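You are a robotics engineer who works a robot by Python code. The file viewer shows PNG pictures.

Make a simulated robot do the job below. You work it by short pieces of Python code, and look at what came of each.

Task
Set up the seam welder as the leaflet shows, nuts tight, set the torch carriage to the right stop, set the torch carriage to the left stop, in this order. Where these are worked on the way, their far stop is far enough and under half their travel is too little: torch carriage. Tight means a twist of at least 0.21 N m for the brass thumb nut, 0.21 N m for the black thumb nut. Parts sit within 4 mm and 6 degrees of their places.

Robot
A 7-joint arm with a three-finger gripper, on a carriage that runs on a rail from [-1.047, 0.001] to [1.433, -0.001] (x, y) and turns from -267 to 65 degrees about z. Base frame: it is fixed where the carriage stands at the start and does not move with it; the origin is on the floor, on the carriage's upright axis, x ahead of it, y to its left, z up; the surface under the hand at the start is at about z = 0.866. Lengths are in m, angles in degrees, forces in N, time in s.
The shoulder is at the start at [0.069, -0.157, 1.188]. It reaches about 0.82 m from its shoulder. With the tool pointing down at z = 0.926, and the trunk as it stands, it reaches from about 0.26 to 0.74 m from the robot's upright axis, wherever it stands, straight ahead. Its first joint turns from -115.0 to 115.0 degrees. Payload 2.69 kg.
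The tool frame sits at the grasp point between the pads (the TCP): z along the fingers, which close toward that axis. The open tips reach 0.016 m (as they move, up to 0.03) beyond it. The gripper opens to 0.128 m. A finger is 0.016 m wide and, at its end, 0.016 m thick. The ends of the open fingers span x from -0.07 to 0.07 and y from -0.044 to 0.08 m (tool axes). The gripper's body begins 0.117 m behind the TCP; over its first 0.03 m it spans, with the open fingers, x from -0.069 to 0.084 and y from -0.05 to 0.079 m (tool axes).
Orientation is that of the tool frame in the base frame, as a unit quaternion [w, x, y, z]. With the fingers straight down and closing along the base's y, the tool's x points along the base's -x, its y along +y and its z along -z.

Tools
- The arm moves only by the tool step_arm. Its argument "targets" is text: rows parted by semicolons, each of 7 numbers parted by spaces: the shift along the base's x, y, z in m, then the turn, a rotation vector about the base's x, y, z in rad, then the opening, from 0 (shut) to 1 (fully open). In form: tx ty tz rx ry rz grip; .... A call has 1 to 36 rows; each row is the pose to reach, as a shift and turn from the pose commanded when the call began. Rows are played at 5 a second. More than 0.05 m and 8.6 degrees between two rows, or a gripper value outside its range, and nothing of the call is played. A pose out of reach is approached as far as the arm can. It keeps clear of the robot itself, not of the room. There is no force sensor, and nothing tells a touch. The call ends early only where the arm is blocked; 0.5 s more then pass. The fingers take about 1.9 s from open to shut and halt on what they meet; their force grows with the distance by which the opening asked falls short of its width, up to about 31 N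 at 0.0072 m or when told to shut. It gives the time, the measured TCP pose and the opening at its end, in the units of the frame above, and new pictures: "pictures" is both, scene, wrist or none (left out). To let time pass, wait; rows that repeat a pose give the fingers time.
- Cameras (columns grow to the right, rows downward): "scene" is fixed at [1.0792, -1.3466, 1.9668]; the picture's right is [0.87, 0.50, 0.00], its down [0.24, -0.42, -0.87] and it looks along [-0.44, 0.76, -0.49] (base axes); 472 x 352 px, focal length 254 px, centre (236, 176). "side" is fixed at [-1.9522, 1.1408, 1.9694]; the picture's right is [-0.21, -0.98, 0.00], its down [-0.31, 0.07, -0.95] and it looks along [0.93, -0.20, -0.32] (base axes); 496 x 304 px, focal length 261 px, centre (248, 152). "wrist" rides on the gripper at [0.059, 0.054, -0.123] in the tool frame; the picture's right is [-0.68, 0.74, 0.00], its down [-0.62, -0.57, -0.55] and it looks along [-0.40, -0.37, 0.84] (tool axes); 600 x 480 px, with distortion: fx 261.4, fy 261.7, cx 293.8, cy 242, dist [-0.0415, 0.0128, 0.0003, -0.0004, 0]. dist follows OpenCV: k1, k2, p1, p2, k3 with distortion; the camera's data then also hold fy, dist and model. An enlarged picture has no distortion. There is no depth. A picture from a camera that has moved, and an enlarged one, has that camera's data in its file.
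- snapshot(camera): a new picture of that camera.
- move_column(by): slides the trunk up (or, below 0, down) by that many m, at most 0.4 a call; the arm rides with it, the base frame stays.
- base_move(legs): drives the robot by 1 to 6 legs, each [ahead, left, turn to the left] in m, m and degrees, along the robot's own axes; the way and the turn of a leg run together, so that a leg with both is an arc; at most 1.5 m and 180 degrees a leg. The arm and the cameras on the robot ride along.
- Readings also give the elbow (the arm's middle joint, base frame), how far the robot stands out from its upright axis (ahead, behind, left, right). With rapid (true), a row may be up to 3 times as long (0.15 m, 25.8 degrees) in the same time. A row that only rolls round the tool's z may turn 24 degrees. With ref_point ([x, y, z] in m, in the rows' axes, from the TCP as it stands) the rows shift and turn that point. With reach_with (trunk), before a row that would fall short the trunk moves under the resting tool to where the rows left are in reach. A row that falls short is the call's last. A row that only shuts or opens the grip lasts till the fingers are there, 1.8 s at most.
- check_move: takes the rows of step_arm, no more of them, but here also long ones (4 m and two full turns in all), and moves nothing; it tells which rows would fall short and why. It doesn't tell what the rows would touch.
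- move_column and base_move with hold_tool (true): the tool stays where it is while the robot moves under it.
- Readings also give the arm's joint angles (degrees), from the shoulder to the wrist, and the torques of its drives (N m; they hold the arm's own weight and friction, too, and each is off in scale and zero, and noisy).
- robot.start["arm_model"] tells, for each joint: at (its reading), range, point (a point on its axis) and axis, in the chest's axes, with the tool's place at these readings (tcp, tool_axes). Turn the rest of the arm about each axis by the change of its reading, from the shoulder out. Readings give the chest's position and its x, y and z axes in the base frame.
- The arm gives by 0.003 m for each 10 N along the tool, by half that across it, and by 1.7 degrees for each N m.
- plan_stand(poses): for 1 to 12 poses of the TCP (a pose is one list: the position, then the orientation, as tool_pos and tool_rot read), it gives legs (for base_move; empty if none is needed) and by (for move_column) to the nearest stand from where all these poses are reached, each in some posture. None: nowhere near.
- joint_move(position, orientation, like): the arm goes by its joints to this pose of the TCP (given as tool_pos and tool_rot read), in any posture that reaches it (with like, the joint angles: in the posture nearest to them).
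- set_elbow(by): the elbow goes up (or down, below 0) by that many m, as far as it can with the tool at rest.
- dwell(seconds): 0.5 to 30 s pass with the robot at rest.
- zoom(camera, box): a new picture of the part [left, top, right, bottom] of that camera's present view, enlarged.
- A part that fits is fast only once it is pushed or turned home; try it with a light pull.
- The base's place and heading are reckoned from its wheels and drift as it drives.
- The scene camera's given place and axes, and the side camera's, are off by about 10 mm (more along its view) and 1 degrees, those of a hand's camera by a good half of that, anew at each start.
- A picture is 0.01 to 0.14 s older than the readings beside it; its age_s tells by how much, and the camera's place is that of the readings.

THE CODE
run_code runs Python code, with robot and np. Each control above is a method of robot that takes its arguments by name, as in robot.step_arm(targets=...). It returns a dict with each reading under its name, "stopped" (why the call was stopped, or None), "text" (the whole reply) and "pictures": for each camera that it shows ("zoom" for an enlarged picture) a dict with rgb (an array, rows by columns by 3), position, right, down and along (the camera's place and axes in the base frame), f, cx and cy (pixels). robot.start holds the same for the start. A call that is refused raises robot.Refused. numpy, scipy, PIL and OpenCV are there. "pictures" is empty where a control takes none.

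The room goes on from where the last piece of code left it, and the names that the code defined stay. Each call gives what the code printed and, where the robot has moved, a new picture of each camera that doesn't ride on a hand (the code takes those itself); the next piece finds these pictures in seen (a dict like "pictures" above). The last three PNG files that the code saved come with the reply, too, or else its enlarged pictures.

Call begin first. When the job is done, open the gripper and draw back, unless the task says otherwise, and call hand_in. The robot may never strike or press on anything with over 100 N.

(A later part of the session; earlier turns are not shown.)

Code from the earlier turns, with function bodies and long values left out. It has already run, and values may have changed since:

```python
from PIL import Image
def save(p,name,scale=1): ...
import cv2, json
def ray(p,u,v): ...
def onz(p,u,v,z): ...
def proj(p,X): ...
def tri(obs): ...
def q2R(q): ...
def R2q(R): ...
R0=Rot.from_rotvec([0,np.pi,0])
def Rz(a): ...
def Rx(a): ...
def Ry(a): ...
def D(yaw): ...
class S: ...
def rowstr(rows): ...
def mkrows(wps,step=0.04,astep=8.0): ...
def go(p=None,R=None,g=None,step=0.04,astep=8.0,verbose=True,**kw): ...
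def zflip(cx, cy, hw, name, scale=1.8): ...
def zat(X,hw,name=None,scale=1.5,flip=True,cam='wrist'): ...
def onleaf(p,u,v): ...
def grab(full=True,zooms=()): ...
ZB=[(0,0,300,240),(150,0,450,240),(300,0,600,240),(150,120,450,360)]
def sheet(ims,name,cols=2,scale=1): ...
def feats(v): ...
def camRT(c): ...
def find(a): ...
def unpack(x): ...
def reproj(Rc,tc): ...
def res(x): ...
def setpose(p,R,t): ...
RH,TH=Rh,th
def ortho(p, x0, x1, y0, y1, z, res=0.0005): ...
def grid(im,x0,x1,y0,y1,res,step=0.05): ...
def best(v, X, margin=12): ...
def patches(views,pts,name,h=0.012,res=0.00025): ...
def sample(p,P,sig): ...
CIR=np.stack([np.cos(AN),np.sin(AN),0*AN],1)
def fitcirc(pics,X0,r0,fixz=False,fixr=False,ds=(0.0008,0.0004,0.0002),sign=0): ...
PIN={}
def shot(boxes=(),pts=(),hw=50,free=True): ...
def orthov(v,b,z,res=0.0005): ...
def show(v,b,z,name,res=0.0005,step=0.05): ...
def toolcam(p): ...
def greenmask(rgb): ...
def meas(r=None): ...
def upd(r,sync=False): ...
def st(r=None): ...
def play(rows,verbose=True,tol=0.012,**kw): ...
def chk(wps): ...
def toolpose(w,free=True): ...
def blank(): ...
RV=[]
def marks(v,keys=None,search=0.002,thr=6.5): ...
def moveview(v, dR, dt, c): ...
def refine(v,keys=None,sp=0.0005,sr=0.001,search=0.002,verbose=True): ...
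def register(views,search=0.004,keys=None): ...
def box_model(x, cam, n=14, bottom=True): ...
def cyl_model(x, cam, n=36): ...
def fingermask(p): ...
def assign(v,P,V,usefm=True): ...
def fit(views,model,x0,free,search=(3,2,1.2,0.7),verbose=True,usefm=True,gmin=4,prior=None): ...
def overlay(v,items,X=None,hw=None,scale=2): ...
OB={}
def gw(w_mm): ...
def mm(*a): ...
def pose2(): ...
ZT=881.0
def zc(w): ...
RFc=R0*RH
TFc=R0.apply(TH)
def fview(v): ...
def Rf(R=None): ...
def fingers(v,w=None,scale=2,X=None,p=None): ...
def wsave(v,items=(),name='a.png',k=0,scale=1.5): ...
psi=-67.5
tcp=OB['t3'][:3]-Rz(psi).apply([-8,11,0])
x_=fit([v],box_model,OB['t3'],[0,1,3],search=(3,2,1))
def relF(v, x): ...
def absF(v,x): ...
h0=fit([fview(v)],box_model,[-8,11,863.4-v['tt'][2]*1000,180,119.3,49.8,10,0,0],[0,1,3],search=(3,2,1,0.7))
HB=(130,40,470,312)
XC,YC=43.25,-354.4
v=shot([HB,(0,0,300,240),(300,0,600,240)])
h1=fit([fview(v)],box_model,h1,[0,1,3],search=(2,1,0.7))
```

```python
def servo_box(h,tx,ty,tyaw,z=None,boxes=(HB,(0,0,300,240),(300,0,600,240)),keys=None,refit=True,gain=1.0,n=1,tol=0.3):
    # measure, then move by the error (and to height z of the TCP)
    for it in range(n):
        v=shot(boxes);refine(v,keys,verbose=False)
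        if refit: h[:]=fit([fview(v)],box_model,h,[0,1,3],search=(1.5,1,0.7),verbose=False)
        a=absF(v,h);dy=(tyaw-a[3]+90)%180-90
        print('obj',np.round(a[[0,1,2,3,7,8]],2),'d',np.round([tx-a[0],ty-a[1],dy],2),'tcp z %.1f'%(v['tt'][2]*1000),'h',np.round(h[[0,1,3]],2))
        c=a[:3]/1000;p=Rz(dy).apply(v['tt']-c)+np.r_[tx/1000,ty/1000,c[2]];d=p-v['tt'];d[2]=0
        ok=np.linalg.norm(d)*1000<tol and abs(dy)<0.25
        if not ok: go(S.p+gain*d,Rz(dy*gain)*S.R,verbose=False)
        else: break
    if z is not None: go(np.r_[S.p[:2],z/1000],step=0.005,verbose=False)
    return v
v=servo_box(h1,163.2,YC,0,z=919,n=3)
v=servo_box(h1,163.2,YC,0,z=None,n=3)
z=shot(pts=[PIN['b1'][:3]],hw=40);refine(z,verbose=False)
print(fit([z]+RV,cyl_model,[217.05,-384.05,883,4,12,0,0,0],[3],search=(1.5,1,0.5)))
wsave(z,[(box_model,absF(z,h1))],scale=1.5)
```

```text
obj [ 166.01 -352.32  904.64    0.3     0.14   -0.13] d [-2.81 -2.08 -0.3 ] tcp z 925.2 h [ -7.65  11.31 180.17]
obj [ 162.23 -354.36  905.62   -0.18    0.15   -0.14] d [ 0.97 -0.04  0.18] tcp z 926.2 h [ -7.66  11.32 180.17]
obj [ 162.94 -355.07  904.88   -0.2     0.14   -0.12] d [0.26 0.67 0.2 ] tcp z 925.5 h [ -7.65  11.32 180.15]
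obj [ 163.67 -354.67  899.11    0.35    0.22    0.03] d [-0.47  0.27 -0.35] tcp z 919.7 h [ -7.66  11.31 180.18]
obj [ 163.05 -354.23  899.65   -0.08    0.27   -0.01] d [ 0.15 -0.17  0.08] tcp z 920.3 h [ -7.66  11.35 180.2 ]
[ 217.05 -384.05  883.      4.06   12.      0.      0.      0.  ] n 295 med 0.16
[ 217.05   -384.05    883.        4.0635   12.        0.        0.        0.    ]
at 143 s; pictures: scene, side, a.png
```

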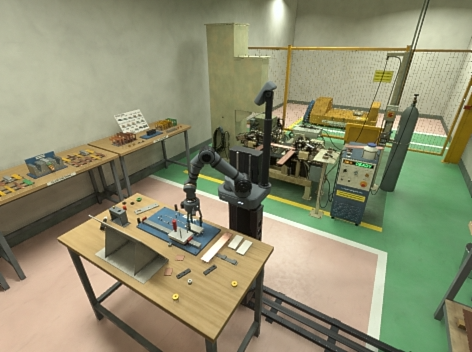

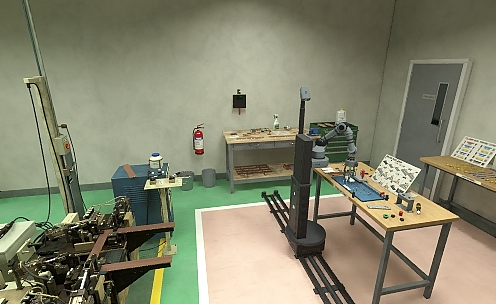

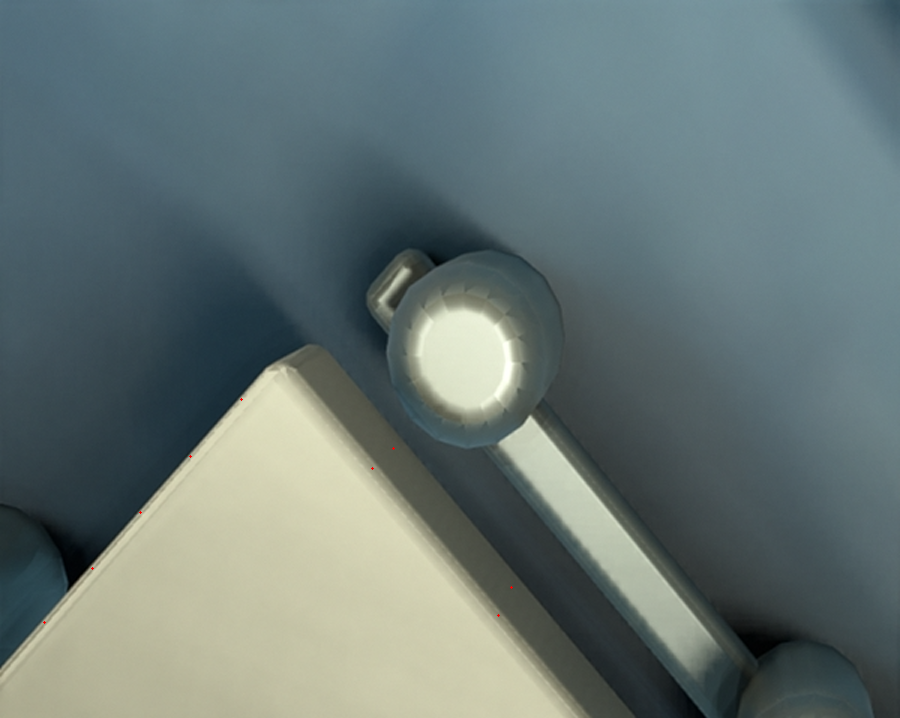

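```python
def down(z,step=0.004):
    r=go(np.r_[S.p[:2],z/1000],step=step,verbose=False);R,t=pose2();print('cmd z %.1f'%z,'tcp',np.round(t*1000,1),'dz %.1f'%(t[2]*1000-z),'tq',r['joint torques'][2:4],'w',r['gripper_width']);return t[2]*1000-z
down(906)
v=servo_box(h1,163.2,YC,0,n=2)
down(901);down(898.5)
v=shot([HB]);refine(v);hh=fit([fview(v)],box_model,h1,[0,1,3],search=(1.5,1,0.7));print(absF(v,hh));wsave(v,[(box_model,absF(v,hh))],scale=1.5)
```

```text
cmd z 906.0 tcp [ 156.3 -342.7  907.1] dz 1.1 tq [-14.18, -2.22] w 0.0718
obj [ 163.84 -353.62  886.29   -0.21    0.28   -0.05] d [-0.64 -0.78  0.21] tcp z 906.9 h [ -7.67  11.3  180.14]
obj [ 162.83 -355.03  886.26   -0.      0.15   -0.04] d [0.37 0.63 0.  ] tcp z 906.9 h [ -7.66  11.31 180.18]
cmd z 901.0 tcp [ 156.9 -342.9  902. ] dz 1.0 tq [-13.87, -2.25] w 0.0718
cmd z 898.5 tcp [ 155.8 -343.2  900.5] dz 2.0 tq [-12.94, -2.26] w 0.0718
 refine n 3 dt [ 0.16 -0.08 -0.07] dr [-0.    0.   -0.01] rms 0.051
[ -7.64  11.25 -20.59 180.29 119.3   49.8   10.     0.     0.  ] n 47 med 0.05
[ 163.5526 -354.5512  879.7751    0.0646  119.3      49.8      10.        0.0732    0.1297]
at 146 s; pictures: scene, side, a.png
```

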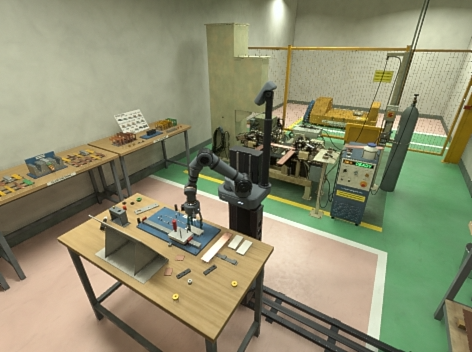

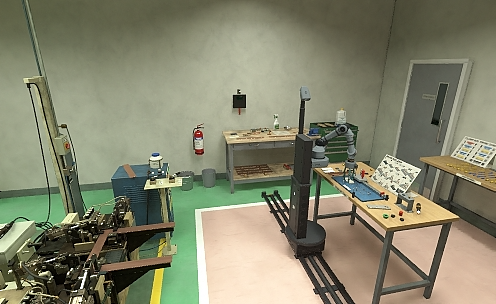

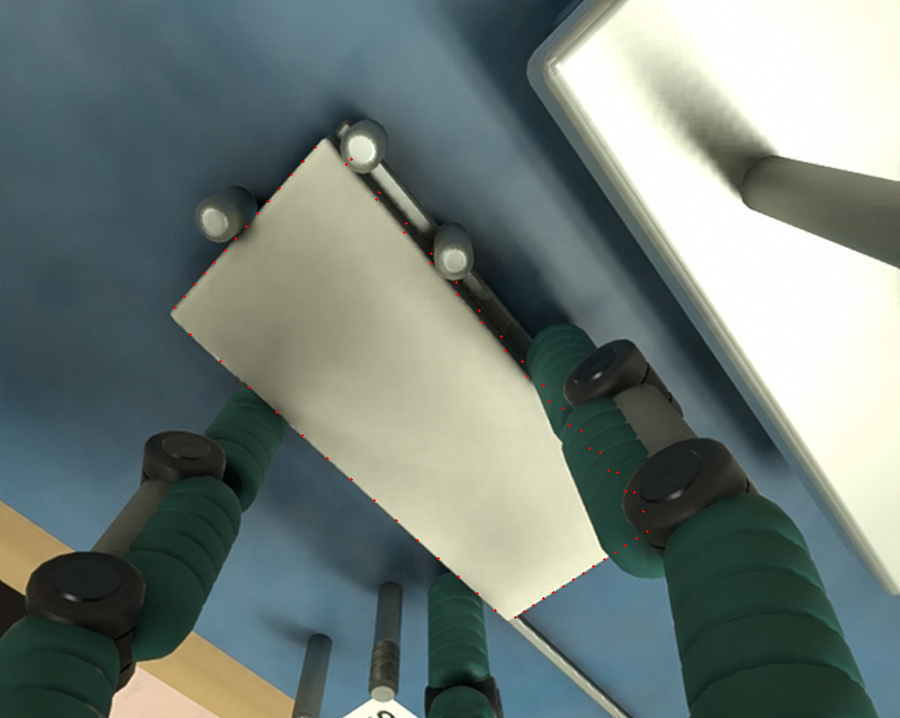

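```python
down(899.5)
go(g=gw(77));go(S.p+[0,0,0.05],step=0.01)
v=shot([HB,(0,0,300,240),(300,0,600,240)]);refine(v)
OB['T1']=fit([v],box_model,[163.2,YC,877,0,119.3,49.8,10,0,0],[0,1,2,3],search=(2,1,0.7));wsave(v,[(box_model,OB['T1'])])
```

```text
cmd z 899.5 tcp [ 155.3 -343.2  900.8] dz 1.3 tq [-13.64, -2.39] w 0.0718
t 147.0 pos [ 154.9 -344.2  900.8] err [1.2 0.2 1.3] rerr [ 0.2 -0.  -0.3] w 0.0768 J [-51 105  43 120  -6  20  31]
t 149.1 pos [ 154.9 -344.4  951.3] err [ 1.2 -0.   1.8] rerr [ 0.2 -0.  -0.3] w 0.0765 J [-49 104  33 122  -8  29  28]
 refine n 4 dt [-0.2   0.52 -0.18] dr [ 0.01  0.02 -0.04] rms 0.048
[ 163.45 -353.65  879.86   -0.26  119.3    49.8    10.      0.      0.  ] n 54 med 0.09
at 149 s; pictures: scene, side, a.png
```

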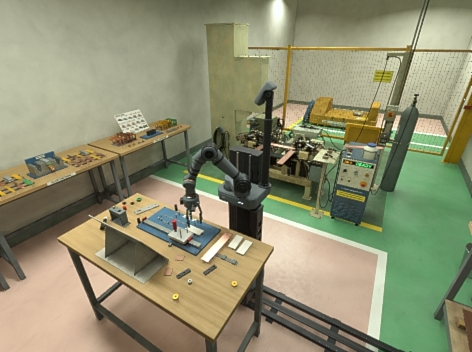

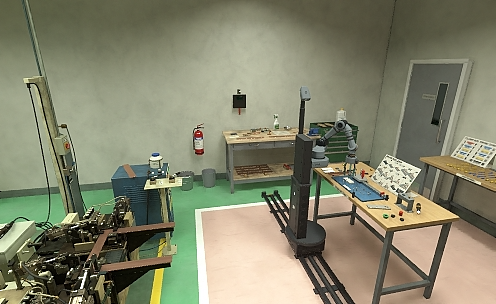

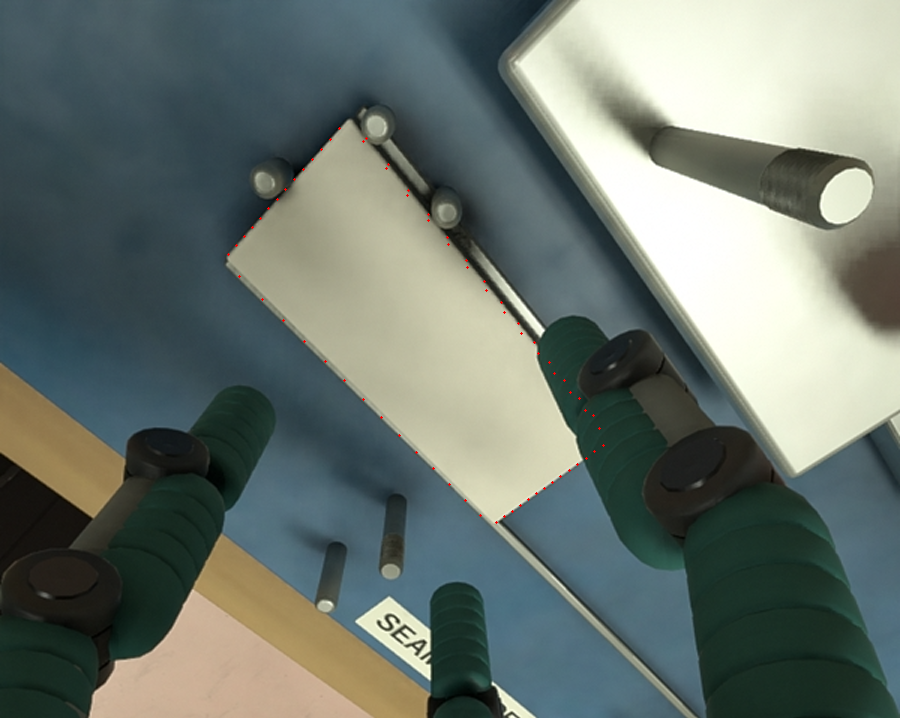

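```python
vs=[v]
go(mm(170,-330,1040),g=1.0,verbose=False)
for p,R in [(mm(200,-300,1030),Rx(-15)*D(-80)),(mm(230,-350,1030),Ry(15)*D(-137))]:
    go(p,R,verbose=False);u=shot(pts=[mm(163,-354,878)],hw=110);refine(u);vs.append(u)
OB['T1']=fit(vs,box_model,[163.3,-354.2,879.5,0,119.3,49.8,12,0,0],[0,1,2,3,4,5,7,8],search=(1.5,1,0.7))
sheet([wsave(u,[],None,scale=1.2) for u in vs[1:]],'a.png')
```

```text
refine n 6 dt [0.47 0.21 0.93] dr [-0.   -0.1  -0.03] rms 0.075
 refine n 5 dt [-0.4  -0.11 -0.27] dr [-0.01 -0.02 -0.01] rms 0.053
[ 163.67 -354.32  880.65    0.05  118.79   50.82   12.      0.59   -0.13] n 200 med 0.11
at 155 s; pictures: scene, side, a.png
```

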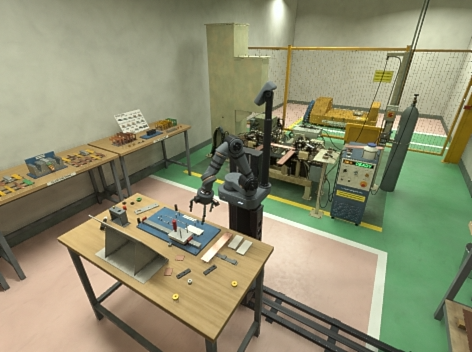

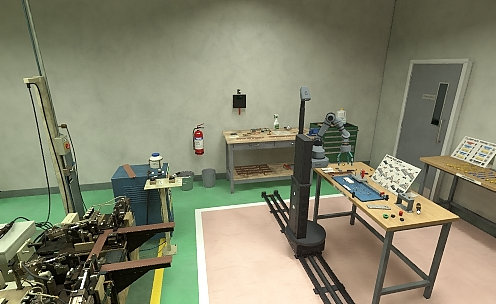

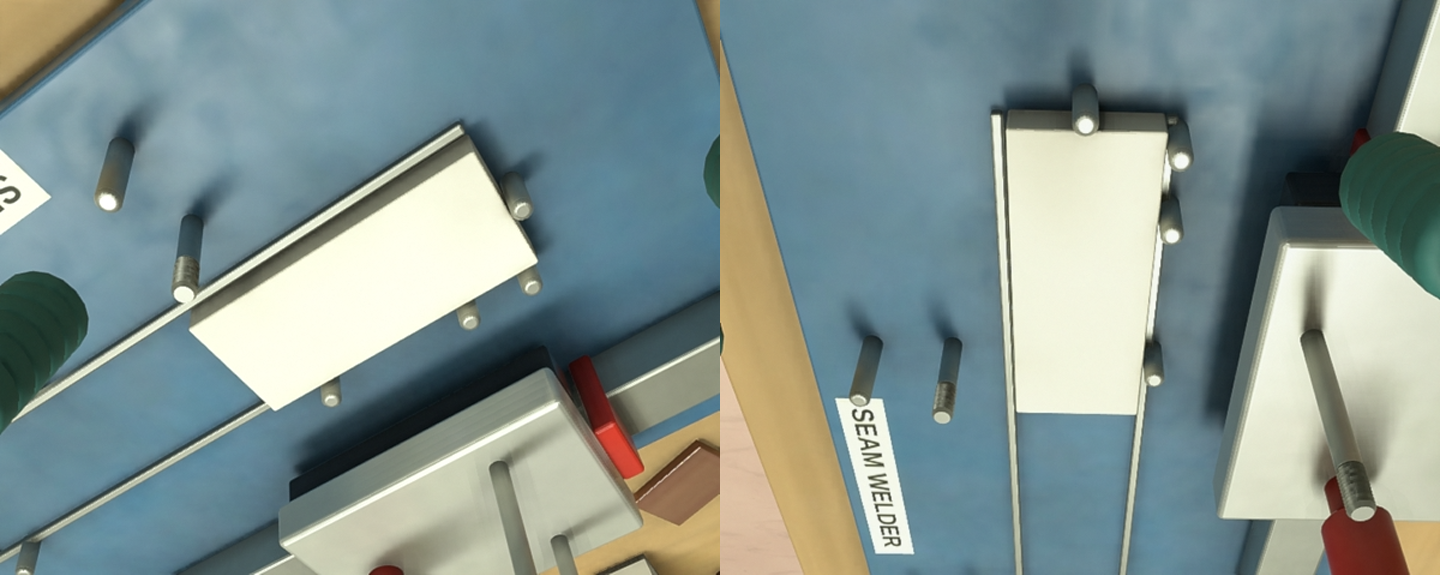

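```python
def align_box(x,fx,fy,fyaw,n=3,tol=0.5,box=HB,per=180):
    # move so that the lying box x appears at (fx,fy,fyaw) in frame F
    for it in range(n):
        v=shot([box]);x[:]=fit([v],box_model,x,[0,1,3],search=(3,2,1,0.7),verbose=False)
        Rw=v['Rt']*R0.inv();yaw=Rw.as_euler('ZYX',degrees=True)[0];dy=(x[3]-fyaw-yaw+per/2)%per-per/2
        d=(x[:3]-Rz(yaw+dy).apply([fx,fy,0]))/1000-v['tt'];d[2]=0
        print('part',np.round(x[[0,1,3]],2),'d',np.round(d[:2]*1000,2),round(dy,2))
        if np.linalg.norm(d)*1000<tol and abs(dy)<0.4: break
        go(S.p+d,Rz(dy)*S.R,verbose=False)
    return v
def foot(v,w,z,im,p,scale):
    # draw the fingers' footprints at height z (mm)
    for a in np.radians([90,210,330]):
        c=v['tt']+(v['Rt']*R0.inv()).apply(np.array([np.cos(a),np.sin(a),0])*(w/2+8)/1000);c[2]=z/1000
        cv2.polylines(im,[(proj(p,c+CIR*0.008)*scale).astype(np.int32)],True,(255,0,255),1)
    return im
def footshow(v,w,z,name='a.png',half=0.075,res=0.0002):
    b=(v['tt'][0]-half,v['tt'][0]+half,v['tt'][1]-half,v['tt'][1]+half);im=orthov(v,b,z/1000,res).copy()
    for a in np.radians([90,210,330]):
        c=v['tt']+(v['Rt']*R0.inv()).apply(np.array([np.cos(a),np.sin(a),0])*(w/2+8)/1000)
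        cv2.circle(im,(int((b[1]-c[0])/res),int((c[1]-b[2])/res)),int(0.008/res),(255,0,255),1)
    im=grid(im,*b,res,0.02)
    if name: Image.fromarray(im).save(name)
    return im
for k in ['t1','t2']: OB[k][6]=12
psi=-87.1;tcp=OB['t1'][:3]-Rz(psi).apply([8,12.6,0])
go(mm(tcp[0],tcp[1],1000),D(psi),verbose=False)
vo=shot([HB])
go(mm(tcp[0],tcp[1],905),g=gw(80))
v=align_box(OB['t1'],8,12.6,0)
vo2=dict(vo,tt=v['tt'],Rt=v['Rt'])
sheet([footshow(vo2,80,863,None,res=0.00025),footshow(v,80,863,None,res=0.00025)],'a.png')
```

```text
t 158.0 pos [ 436.  -290.   905.6] err [ 1.4 -1.3  0.6] rerr [ 0.2  0.1 -0. ] w 0.0798 J [-98 101  37 139  -3   5  -6]
part [ 447.78 -296.22   92.88] d [-0.75  0.3 ] -0.04
part [ 447.49 -296.5    92.87] d [ 0.63 -1.22] -0.01
part [ 447.26 -296.56   92.69] d [-0.6  -0.15] -0.2
at 160 s; pictures: scene, side, a.png
```

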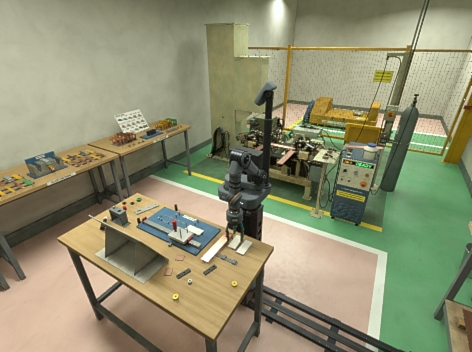

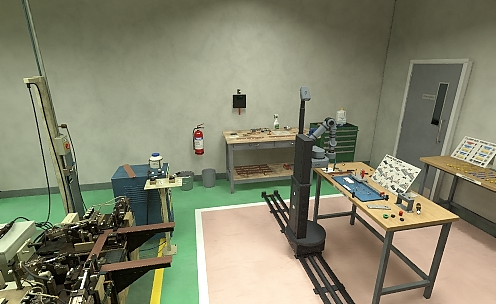

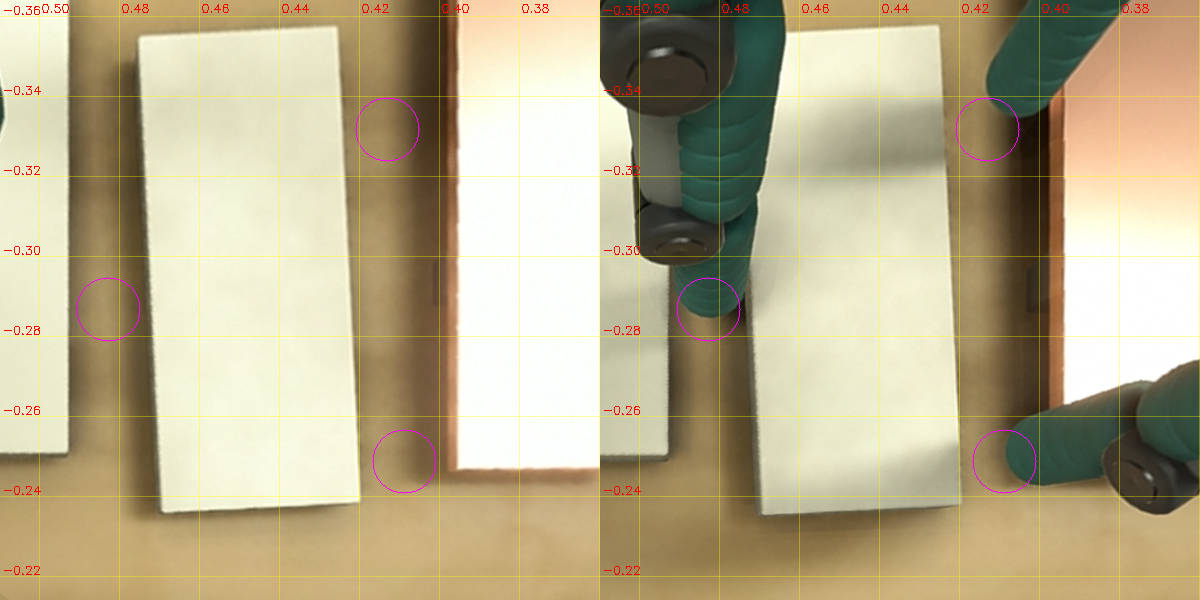

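```python
down(884.2)
go(S.p+Rf().apply(mm(0,1.3,0)),g=gw(76),verbose=False)
go(g=gw(62))
v=shot([HB]);h=fit([fview(v)],box_model,[8,11.3,863.4-v['tt'][2]*1000,180,119.3,49.8,12,0,0],[0,1,3],search=(3,2,1,0.7))
go(np.r_[S.p[:2],0.92],step=0.01,verbose=False)
go(mm(400,-335,985),verbose=False)
go(mm(330,-340,985),D(-180),verbose=False)
go(mm(-70,-344,985),verbose=False)
go(mm(-70,-344,922))
v=servo_box(h,-76.7,YC,0,n=3)
wsave(v,[(box_model,absF(v,h))])
```

```text
cmd z 884.2 tcp [ 434.8 -288.   884.5] dz 0.3 tq [-11.24, -0.78] w 0.0795
t 162.7 pos [ 436.3 -288.8  884.1] err [ 1.1  0.9 -0.1] rerr [-0.1  0.1 -0.1] w 0.0716 J [-101  104   39  138    0    4   -8]
[  8.06  11.68 -20.45 180.37 119.3   49.8   12.     0.     0.  ] n 60 med 0.14
t 171.5 pos [ -69.5 -344.5  923.3] err [ 0.5 -0.5  1.3] rerr [ 0.1 -0.   0.2] w 0.0716 J [-23  94  54  79 -15  55   3]
obj [ -77.43 -354.17  902.52    0.28    0.07    0.04] d [ 0.73 -0.23 -0.28] tcp z 923.0 h [  7.75  11.65 180.14]
obj [ -75.32 -354.87  901.97   -0.23    0.12    0.1 ] d [-1.38  0.47  0.23] tcp z 922.4 h [  7.24  11.67 180.21]
obj [ -76.61 -354.5   902.25    0.27    0.23    0.02] d [-0.09  0.1  -0.27] tcp z 922.7 h [  7.22  11.68 180.21]
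at 173 s; pictures: scene, side, a.png
```

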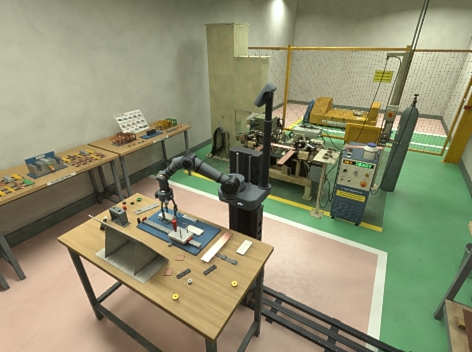

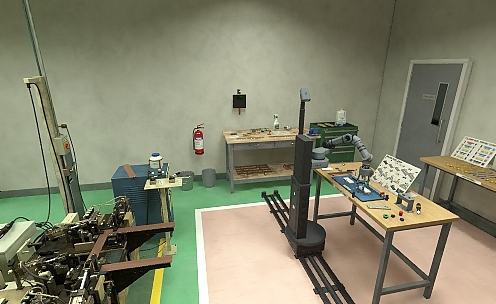

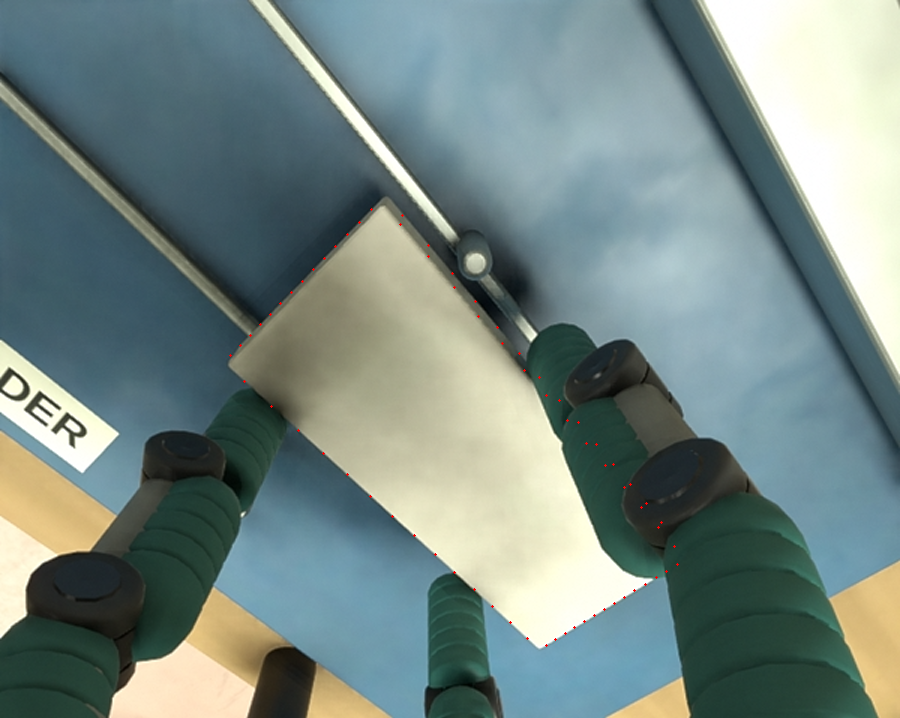

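```python
go(S.p+mm(0.4,0,0),verbose=False)
down(912);down(906)
v=servo_box(h,-76.3,YC,0,n=2)
down(902);d=down(899.3)
R,t=pose2()
if t[2]<0.9015:
    go(g=gw(77),verbose=False);go(S.p+[0,0,0.06],step=0.01,verbose=False)
    go(mm(-40,-330,1030),D(-150),g=1.0)
    u=shot(pts=[mm(-76,-354,878)],hw=110);refine(u)
    OB['T3']=fit([u],box_model,[-76.5,-354.4,879.5,0,119.3,49.8,12,0,0],[0,1,3],search=(1.5,1,0.7));wsave(u,[(box_model,OB['T3'])])
```

```text
cmd z 912.0 tcp [ -69.6 -342.5  911.4] dz -0.6 tq [-18.06, -4.1] w 0.0716
cmd z 906.0 tcp [ -68.8 -342.5  906.1] dz 0.1 tq [-17.89, -4.52] w 0.0716
obj [ -75.66 -354.1   885.82   -0.32    0.16   -0.05] d [-0.64 -0.3   0.32] tcp z 906.3 h [  7.24  11.67 180.19]
obj [ -76.86 -354.84  885.99    0.3     0.31   -0.14] d [ 0.56  0.44 -0.3 ] tcp z 906.5 h [  7.21  11.65 180.25]
cmd z 902.0 tcp [ -70.  -341.8  904.7] dz 2.7 tq [-15.21, -3.59] w 0.0716
cmd z 899.3 tcp [ -70.  -341.8  904.6] dz 5.3 tq [-12.31, -2.51] w 0.0716
at 177 s; pictures: scene, side, 477_zoom.png, 478_zoom.png, 479_zoom.png
```

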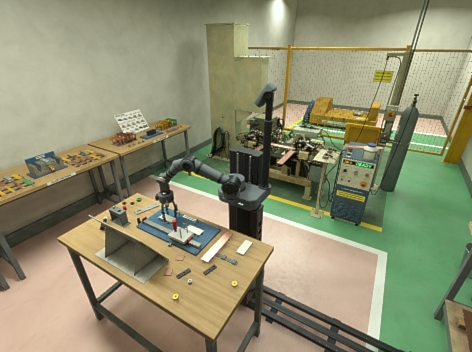

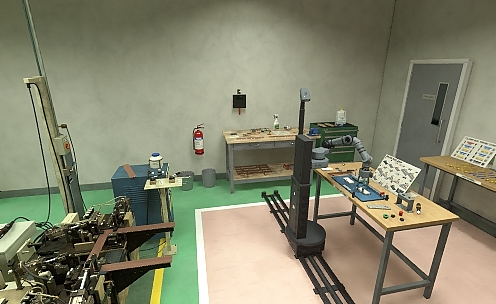

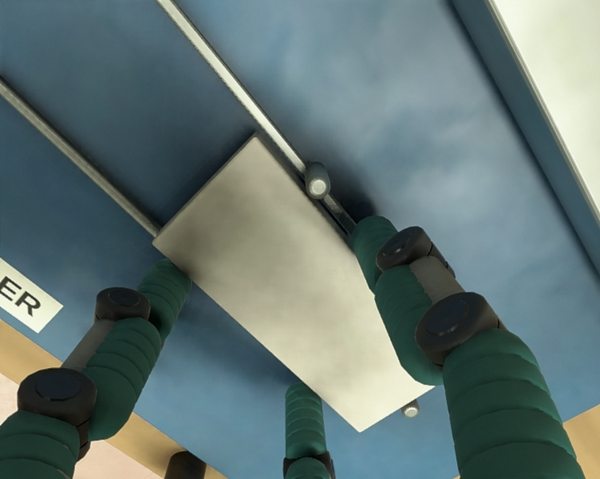

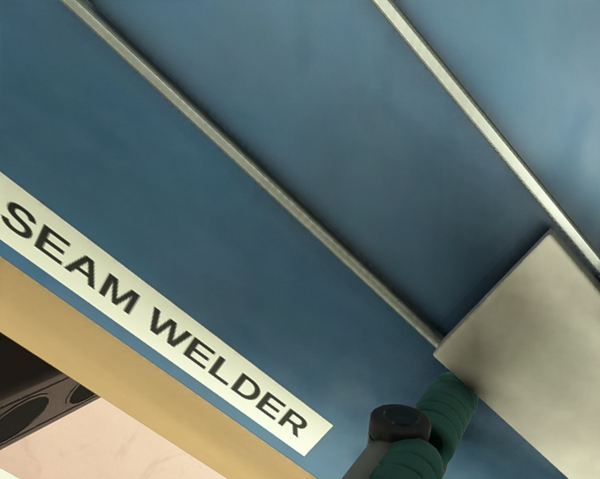

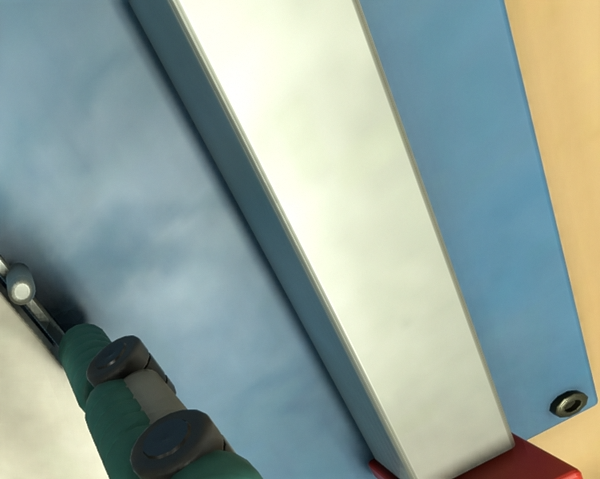

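```python
down(905.5)
v=shot([HB,(0,0,300,240)]);refine(v);h=fit([fview(v)],box_model,h,[0,1,3],search=(1.5,1,0.7));print(absF(v,h))
go(S.p+mm(0,-1.2,0),verbose=False)
v=shot([HB,(0,0,300,240)]);refine(v);print(absF(v,h))
down(903);down(900.5)
v=shot([HB,(0,0,300,240)]);refine(v);h=fit([fview(v)],box_model,h,[0,1,3],search=(1.5,1,0.7));print(absF(v,h));wsave(v,[(box_model,absF(v,h))])
```

```text
cmd z 905.5 tcp [ -70.1 -341.8  904.8] dz -0.7 tq [-18.14, -4.15] w 0.0716
 refine n 2 dt [0.84 0.07 0.06] dr [ 0.    0.   -0.03] rms 0.04
[  7.21  11.64 -20.45 180.26 119.3   49.8   12.     0.     0.  ] n 47 med 0.04
[ -76.6793 -353.596   884.5249   -0.1792  119.3      49.8      12.        0.0924    0.2175]
 refine n 2 dt [0.27 0.31 0.22] dr [ 0.    0.01 -0.02] rms 0.021
[ -76.6745 -355.2609  885.1133   -0.1527  119.3      49.8      12.        0.0164    0.335 ]
cmd z 903.0 tcp [ -69.  -342.9  904.7] dz 1.7 tq [-16.15, -4.0] w 0.0716
cmd z 900.5 tcp [ -69.9 -343.3  904.3] dz 3.8 tq [-14.07, -3.16] w 0.0716
 refine n 2 dt [ 0.71 -0.14  0.31] dr [ 0.    0.01 -0.01] rms 0.027
[  7.2   11.62 -20.45 180.28 119.3   49.8   12.     0.     0.  ] n 47 med 0.03
[ -76.492  -355.1759  884.2593   -0.1676  119.3      49.8      12.       -0.5868   -0.0472]
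at 180 s; pictures: scene, side, a.png
```

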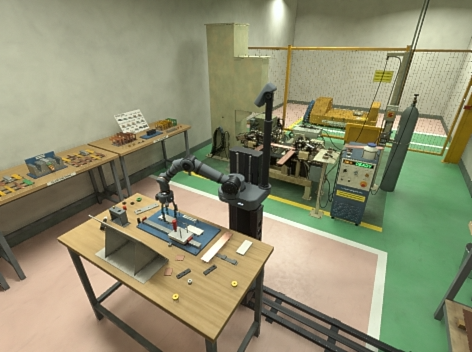

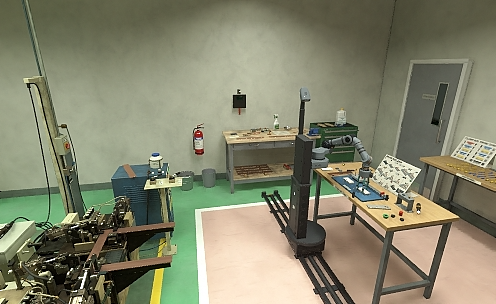

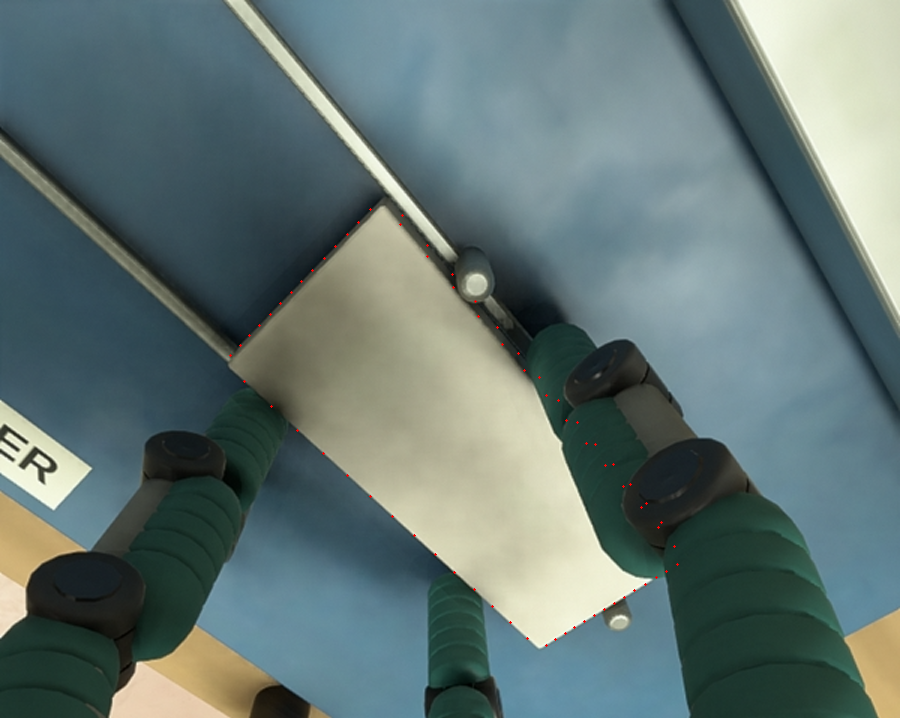

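```python
down(903)
for i in range(6):
    go(S.p+mm(0,0.35,0),verbose=False)
    v=shot([HB],free=False);refine(v,verbose=False);a=absF(v,h);print(np.round(a[[0,1,2,3,7,8]],2),S.last['joint torques'][2])
    if v['tt'][2]<0.9036: break
down(901.5);down(899.5)
v=shot([HB],free=False);refine(v,verbose=False);a=absF(v,h);print(np.round(a[[0,1,2,3,7,8]],2));wsave(v,[],scale=1)
```

```text
cmd z 903.0 tcp [ -69.4 -342.8  903.7] dz 0.7 tq [-18.23, -4.46] w 0.0716
[ -76.72 -355.09  883.15   -0.12   -0.02    0.14] -17.97
cmd z 901.5 tcp [ -69.4 -343.   902.1] dz 0.6 tq [-18.02, -4.42] w 0.0716
cmd z 899.5 tcp [ -69.9 -343.2  901.4] dz 1.9 tq [-17.22, -4.51] w 0.0716
[ -76.91 -355.    880.53   -0.12   -0.1     0.23]
at 182 s; pictures: scene, side, a.png
```

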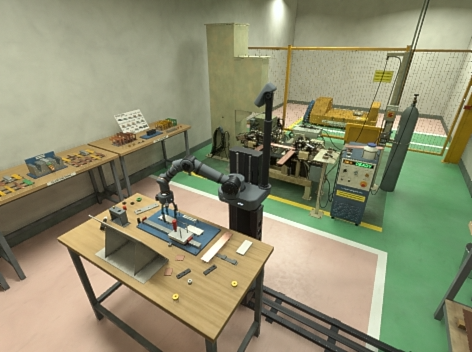

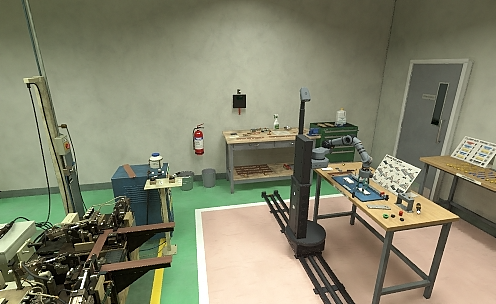

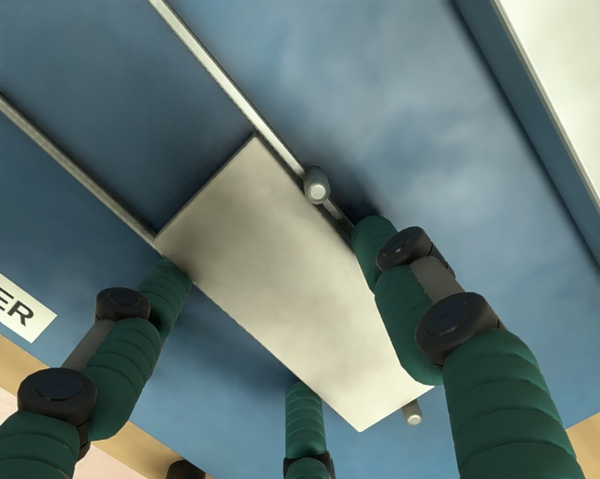

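```python
go(S.p+mm(-1.0,0.2,0.5),verbose=False)
go(g=gw(77),verbose=False);go(S.p+[0,0,0.06],step=0.01,verbose=False)
go(mm(-20,-330,1030),D(-180),g=1.0,verbose=False)
u1=shot(ZB[:3],pts=[mm(-16,-354,878)],hw=60);refine(u1)
go(mm(90,-310,1030),D(-50),verbose=False)
u2=shot(ZB[:3],pts=[mm(104,-354,878),mm(-16,-354,878)],hw=60);refine(u2)
OB['T3']=fit([u1,u2],box_model,[-76.9,-354.4,879.5,0,119.3,49.8,12,0,0],[0,1,2,3,4,5],search=(1.5,1,0.7))
OB['T1']=fit([u1,u2]+vs,box_model,[163.5,-354.4,879.5,0,119.3,49.8,12,0,0],[0,1,2,3,4,5],search=(1.5,1,0.7))
b=(-0.16,0.25,-0.40,-0.31)
sheet([grid(orthov(u,b,0.8795,0.0003),*b,0.0003,0.02) for u in (u1,u2)],'a.png',cols=1)
```

```text
refine n 8 dt [-0.05 -0.15 -0.23] dr [-0.01  0.01 -0.  ] rms 0.059
 refine n 7 dt [ 0.37 -0.27  0.66] dr [ 0.01 -0.01  0.1 ] rms 0.067
[ -77.53 -354.9   880.47   -0.09  119.01   49.88   12.      0.      0.  ] n 125 med 0.12
[ 163.55 -354.86  880.22   -0.2   118.93   49.8    12.      0.      0.  ] n 306 med 0.10
at 189 s; pictures: scene, side, a.png
```

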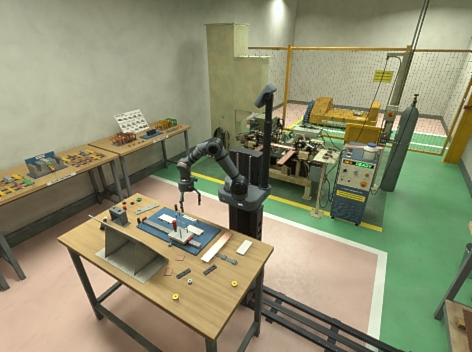

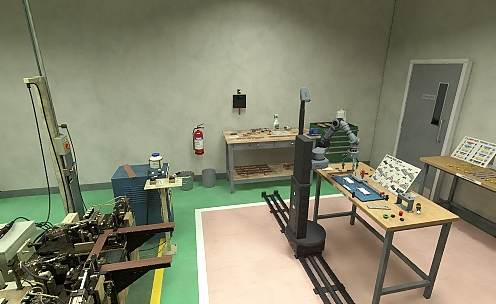

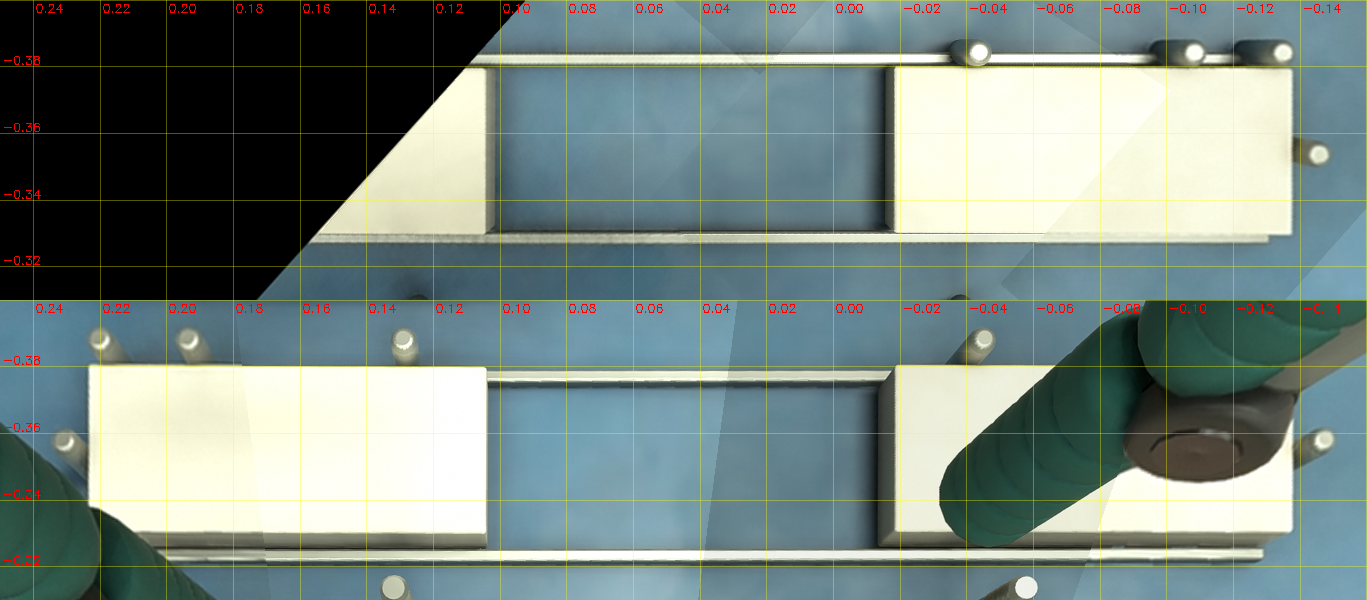

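```python
psi=-90;tcp=OB['t2'][:3]-Rz(psi).apply([0,12,0])
go(mm(380,-340,1010),D(psi),verbose=False)
go(mm(tcp[0],tcp[1],990),g=gw(86),verbose=False)
go(mm(tcp[0],tcp[1],905),verbose=False)
v=align_box(OB['t2'],0,12,0,tol=0.8)
down(884.0)
go(S.p+Rf().apply(mm(0,0.8,0)),g=gw(77),verbose=False)
go(g=gw(62))
v=shot([HB]);h=fit([fview(v)],box_model,[0,11.3,863.4-v['tt'][2]*1000,180,119.3,49.8,12,0,0],[0,1,3],search=(3,2,1,0.7))
go(np.r_[S.p[:2],0.92],step=0.01,verbose=False)
go(mm(420,-335,985),verbose=False)
go(mm(330,-340,985),D(-180),verbose=False)
go(mm(43,-344,985),verbose=False)
go(mm(42,-344,919))
v=servo_box(h,43.0,YC,0,n=4,boxes=(HB,(0,0,300,240),(300,0,600,240),(100,200,400,440)))
wsave(v,[(box_model,absF(v,h))])
```

```text
part [ 517.68 -309.64   90.11] d [-0.65 -1.21] 0.2
part [ 517.92 -309.93   90.  ] d [ 0.39 -0.27] -0.3
cmd z 884.0 tcp [ 505.2 -310.4  884.8] dz 0.8 tq [-11.68, -0.99] w 0.0855
t 197.1 pos [ 505.8 -311.   884.8] err [-0.1 -0.1  0.8] rerr [-0.2 -0.   0.1] w 0.0717 J [-94  82  37 136  -2   8  10]
[ -0.45  11.42 -21.37 180.18 119.3   49.8   12.     0.     0.  ] n 49 med 0.08
t 205.6 pos [  41.7 -344.2  919.4] err [-0.3 -0.2  0.4] rerr [ 0.2 -0.   0.1] w 0.0615 J [-35  99  42 105 -11  39  14]
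obj [  44.31 -354.48  898.05   -0.28    0.3     0.03] d [-1.31  0.08  0.28] tcp z 919.5 h [ -1.65  11.42 179.57]
obj [  44.3  -355.14  898.13   -0.3     0.15    0.01] d [-1.3   0.74  0.3 ] tcp z 919.5 h [ -2.24  11.85 179.62]
obj [  43.99 -352.33  898.79   -0.08    0.27    0.08] d [-0.99 -2.07  0.08] tcp z 920.2 h [ -4.11  10.29 179.22]
obj [  44.06 -354.19  898.47   -0.22    0.31    0.16] d [-1.06 -0.21  0.22] tcp z 919.9 h [ -3.74   9.77 179.07]
at 207 s; pictures: scene, side, a.png
```

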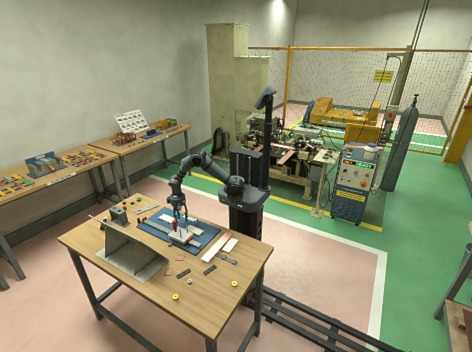

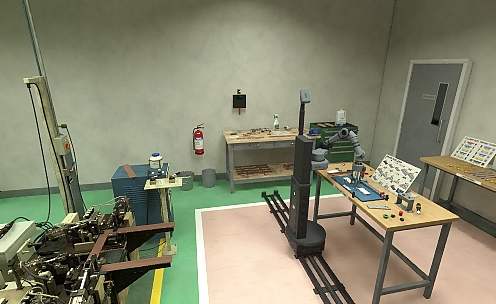

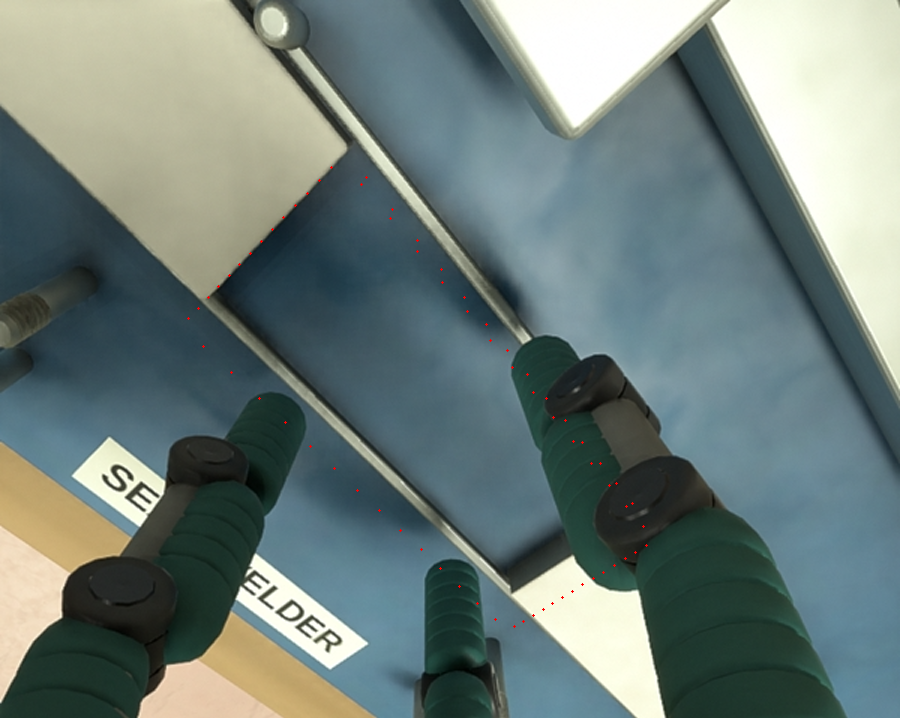

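```python
go(S.p+[0,0,0.08],verbose=False)
go(mm(300,-340,1030),D(-100),g=1.0,verbose=False)
go(mm(450,-340,1040),D(-80))
u1=shot(ZB)
b=(0.32,0.60,-0.56,-0.20)
Image.fromarray(grid(orthov(u1,b,0.8634,0.0004),*b,0.0004)).save('a.png')
z=robot.zoom(camera='scene',box=[195,225,265,285])['pictures']['zoom'];save(z,'b.png',2)
```

```text
t 212.3 pos [ 448.8 -338.3 1041.9] err [-1.2  1.7  1.9] rerr [ 0.1 -0.1 -0.2] w 0.1278 J [-78  77   4 132 -13  51 -24]
at 212 s; pictures: scene, side, a.png, b.png
```

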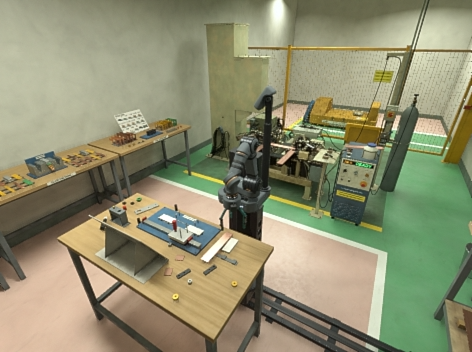

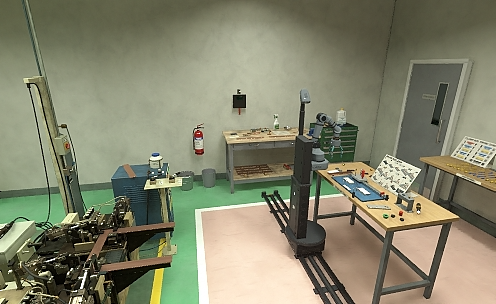

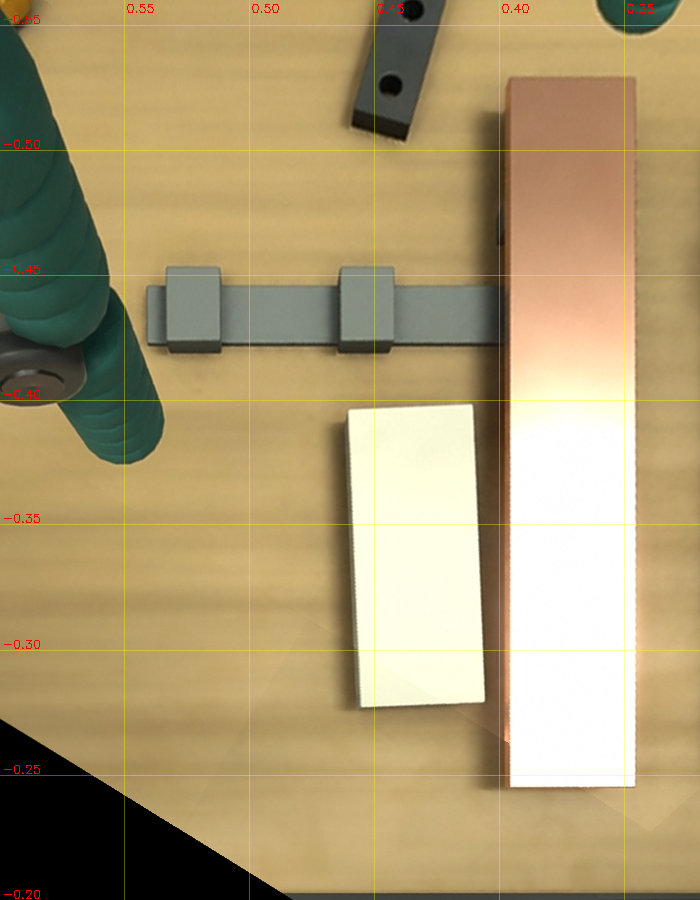

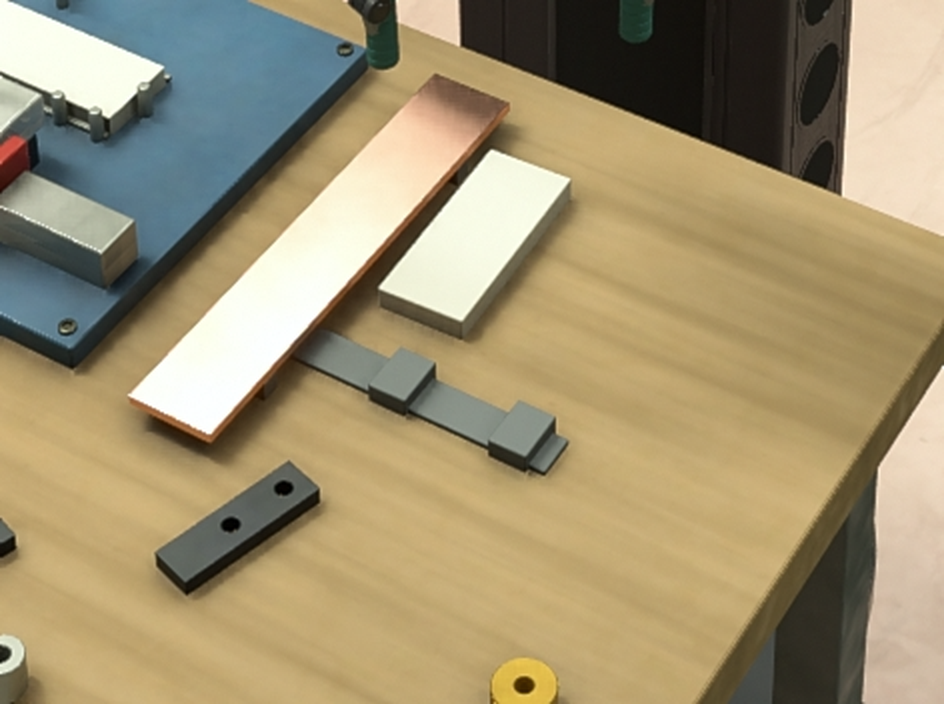

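```python
OB['t2']=fit([u1],box_model,[433.5,-337.5,863.4,92.3,119.3,49.8,12,0,0],[0,1,3],search=(3,2,1))
go(mm(431,-337,930),D(-88),g=gw(24),verbose=False)
go(mm(431,-337,898),step=0.01,verbose=False)
down(892);down(890)
go(S.p+mm(45,0,0),step=0.005)
go(S.p+mm(0,0,20),step=0.01,verbose=False)
go(g=gw(86),verbose=False)
v=shot([HB]);wsave(v,[],scale=1)
```

```text
[ 433.38 -337.68  863.4    92.33  119.3    49.8    12.      0.      0.  ] n 68 med 0.07
cmd z 892.0 tcp [ 431.6 -335.4  893.4] dz 1.4 tq [-10.95, -0.84] w 0.024
cmd z 890.0 tcp [ 431.6 -335.5  893.4] dz 3.4 tq [-8.63, -0.81] w 0.024
t 217.7 pos [ 475.9 -335.2  892.6] err [-0.1  1.8  2.6] rerr [-0.1  0.2 -0.1] w 0.024 J [-84  78  34 138  -4  10   2]
at 220 s; pictures: scene, side, a.png
```

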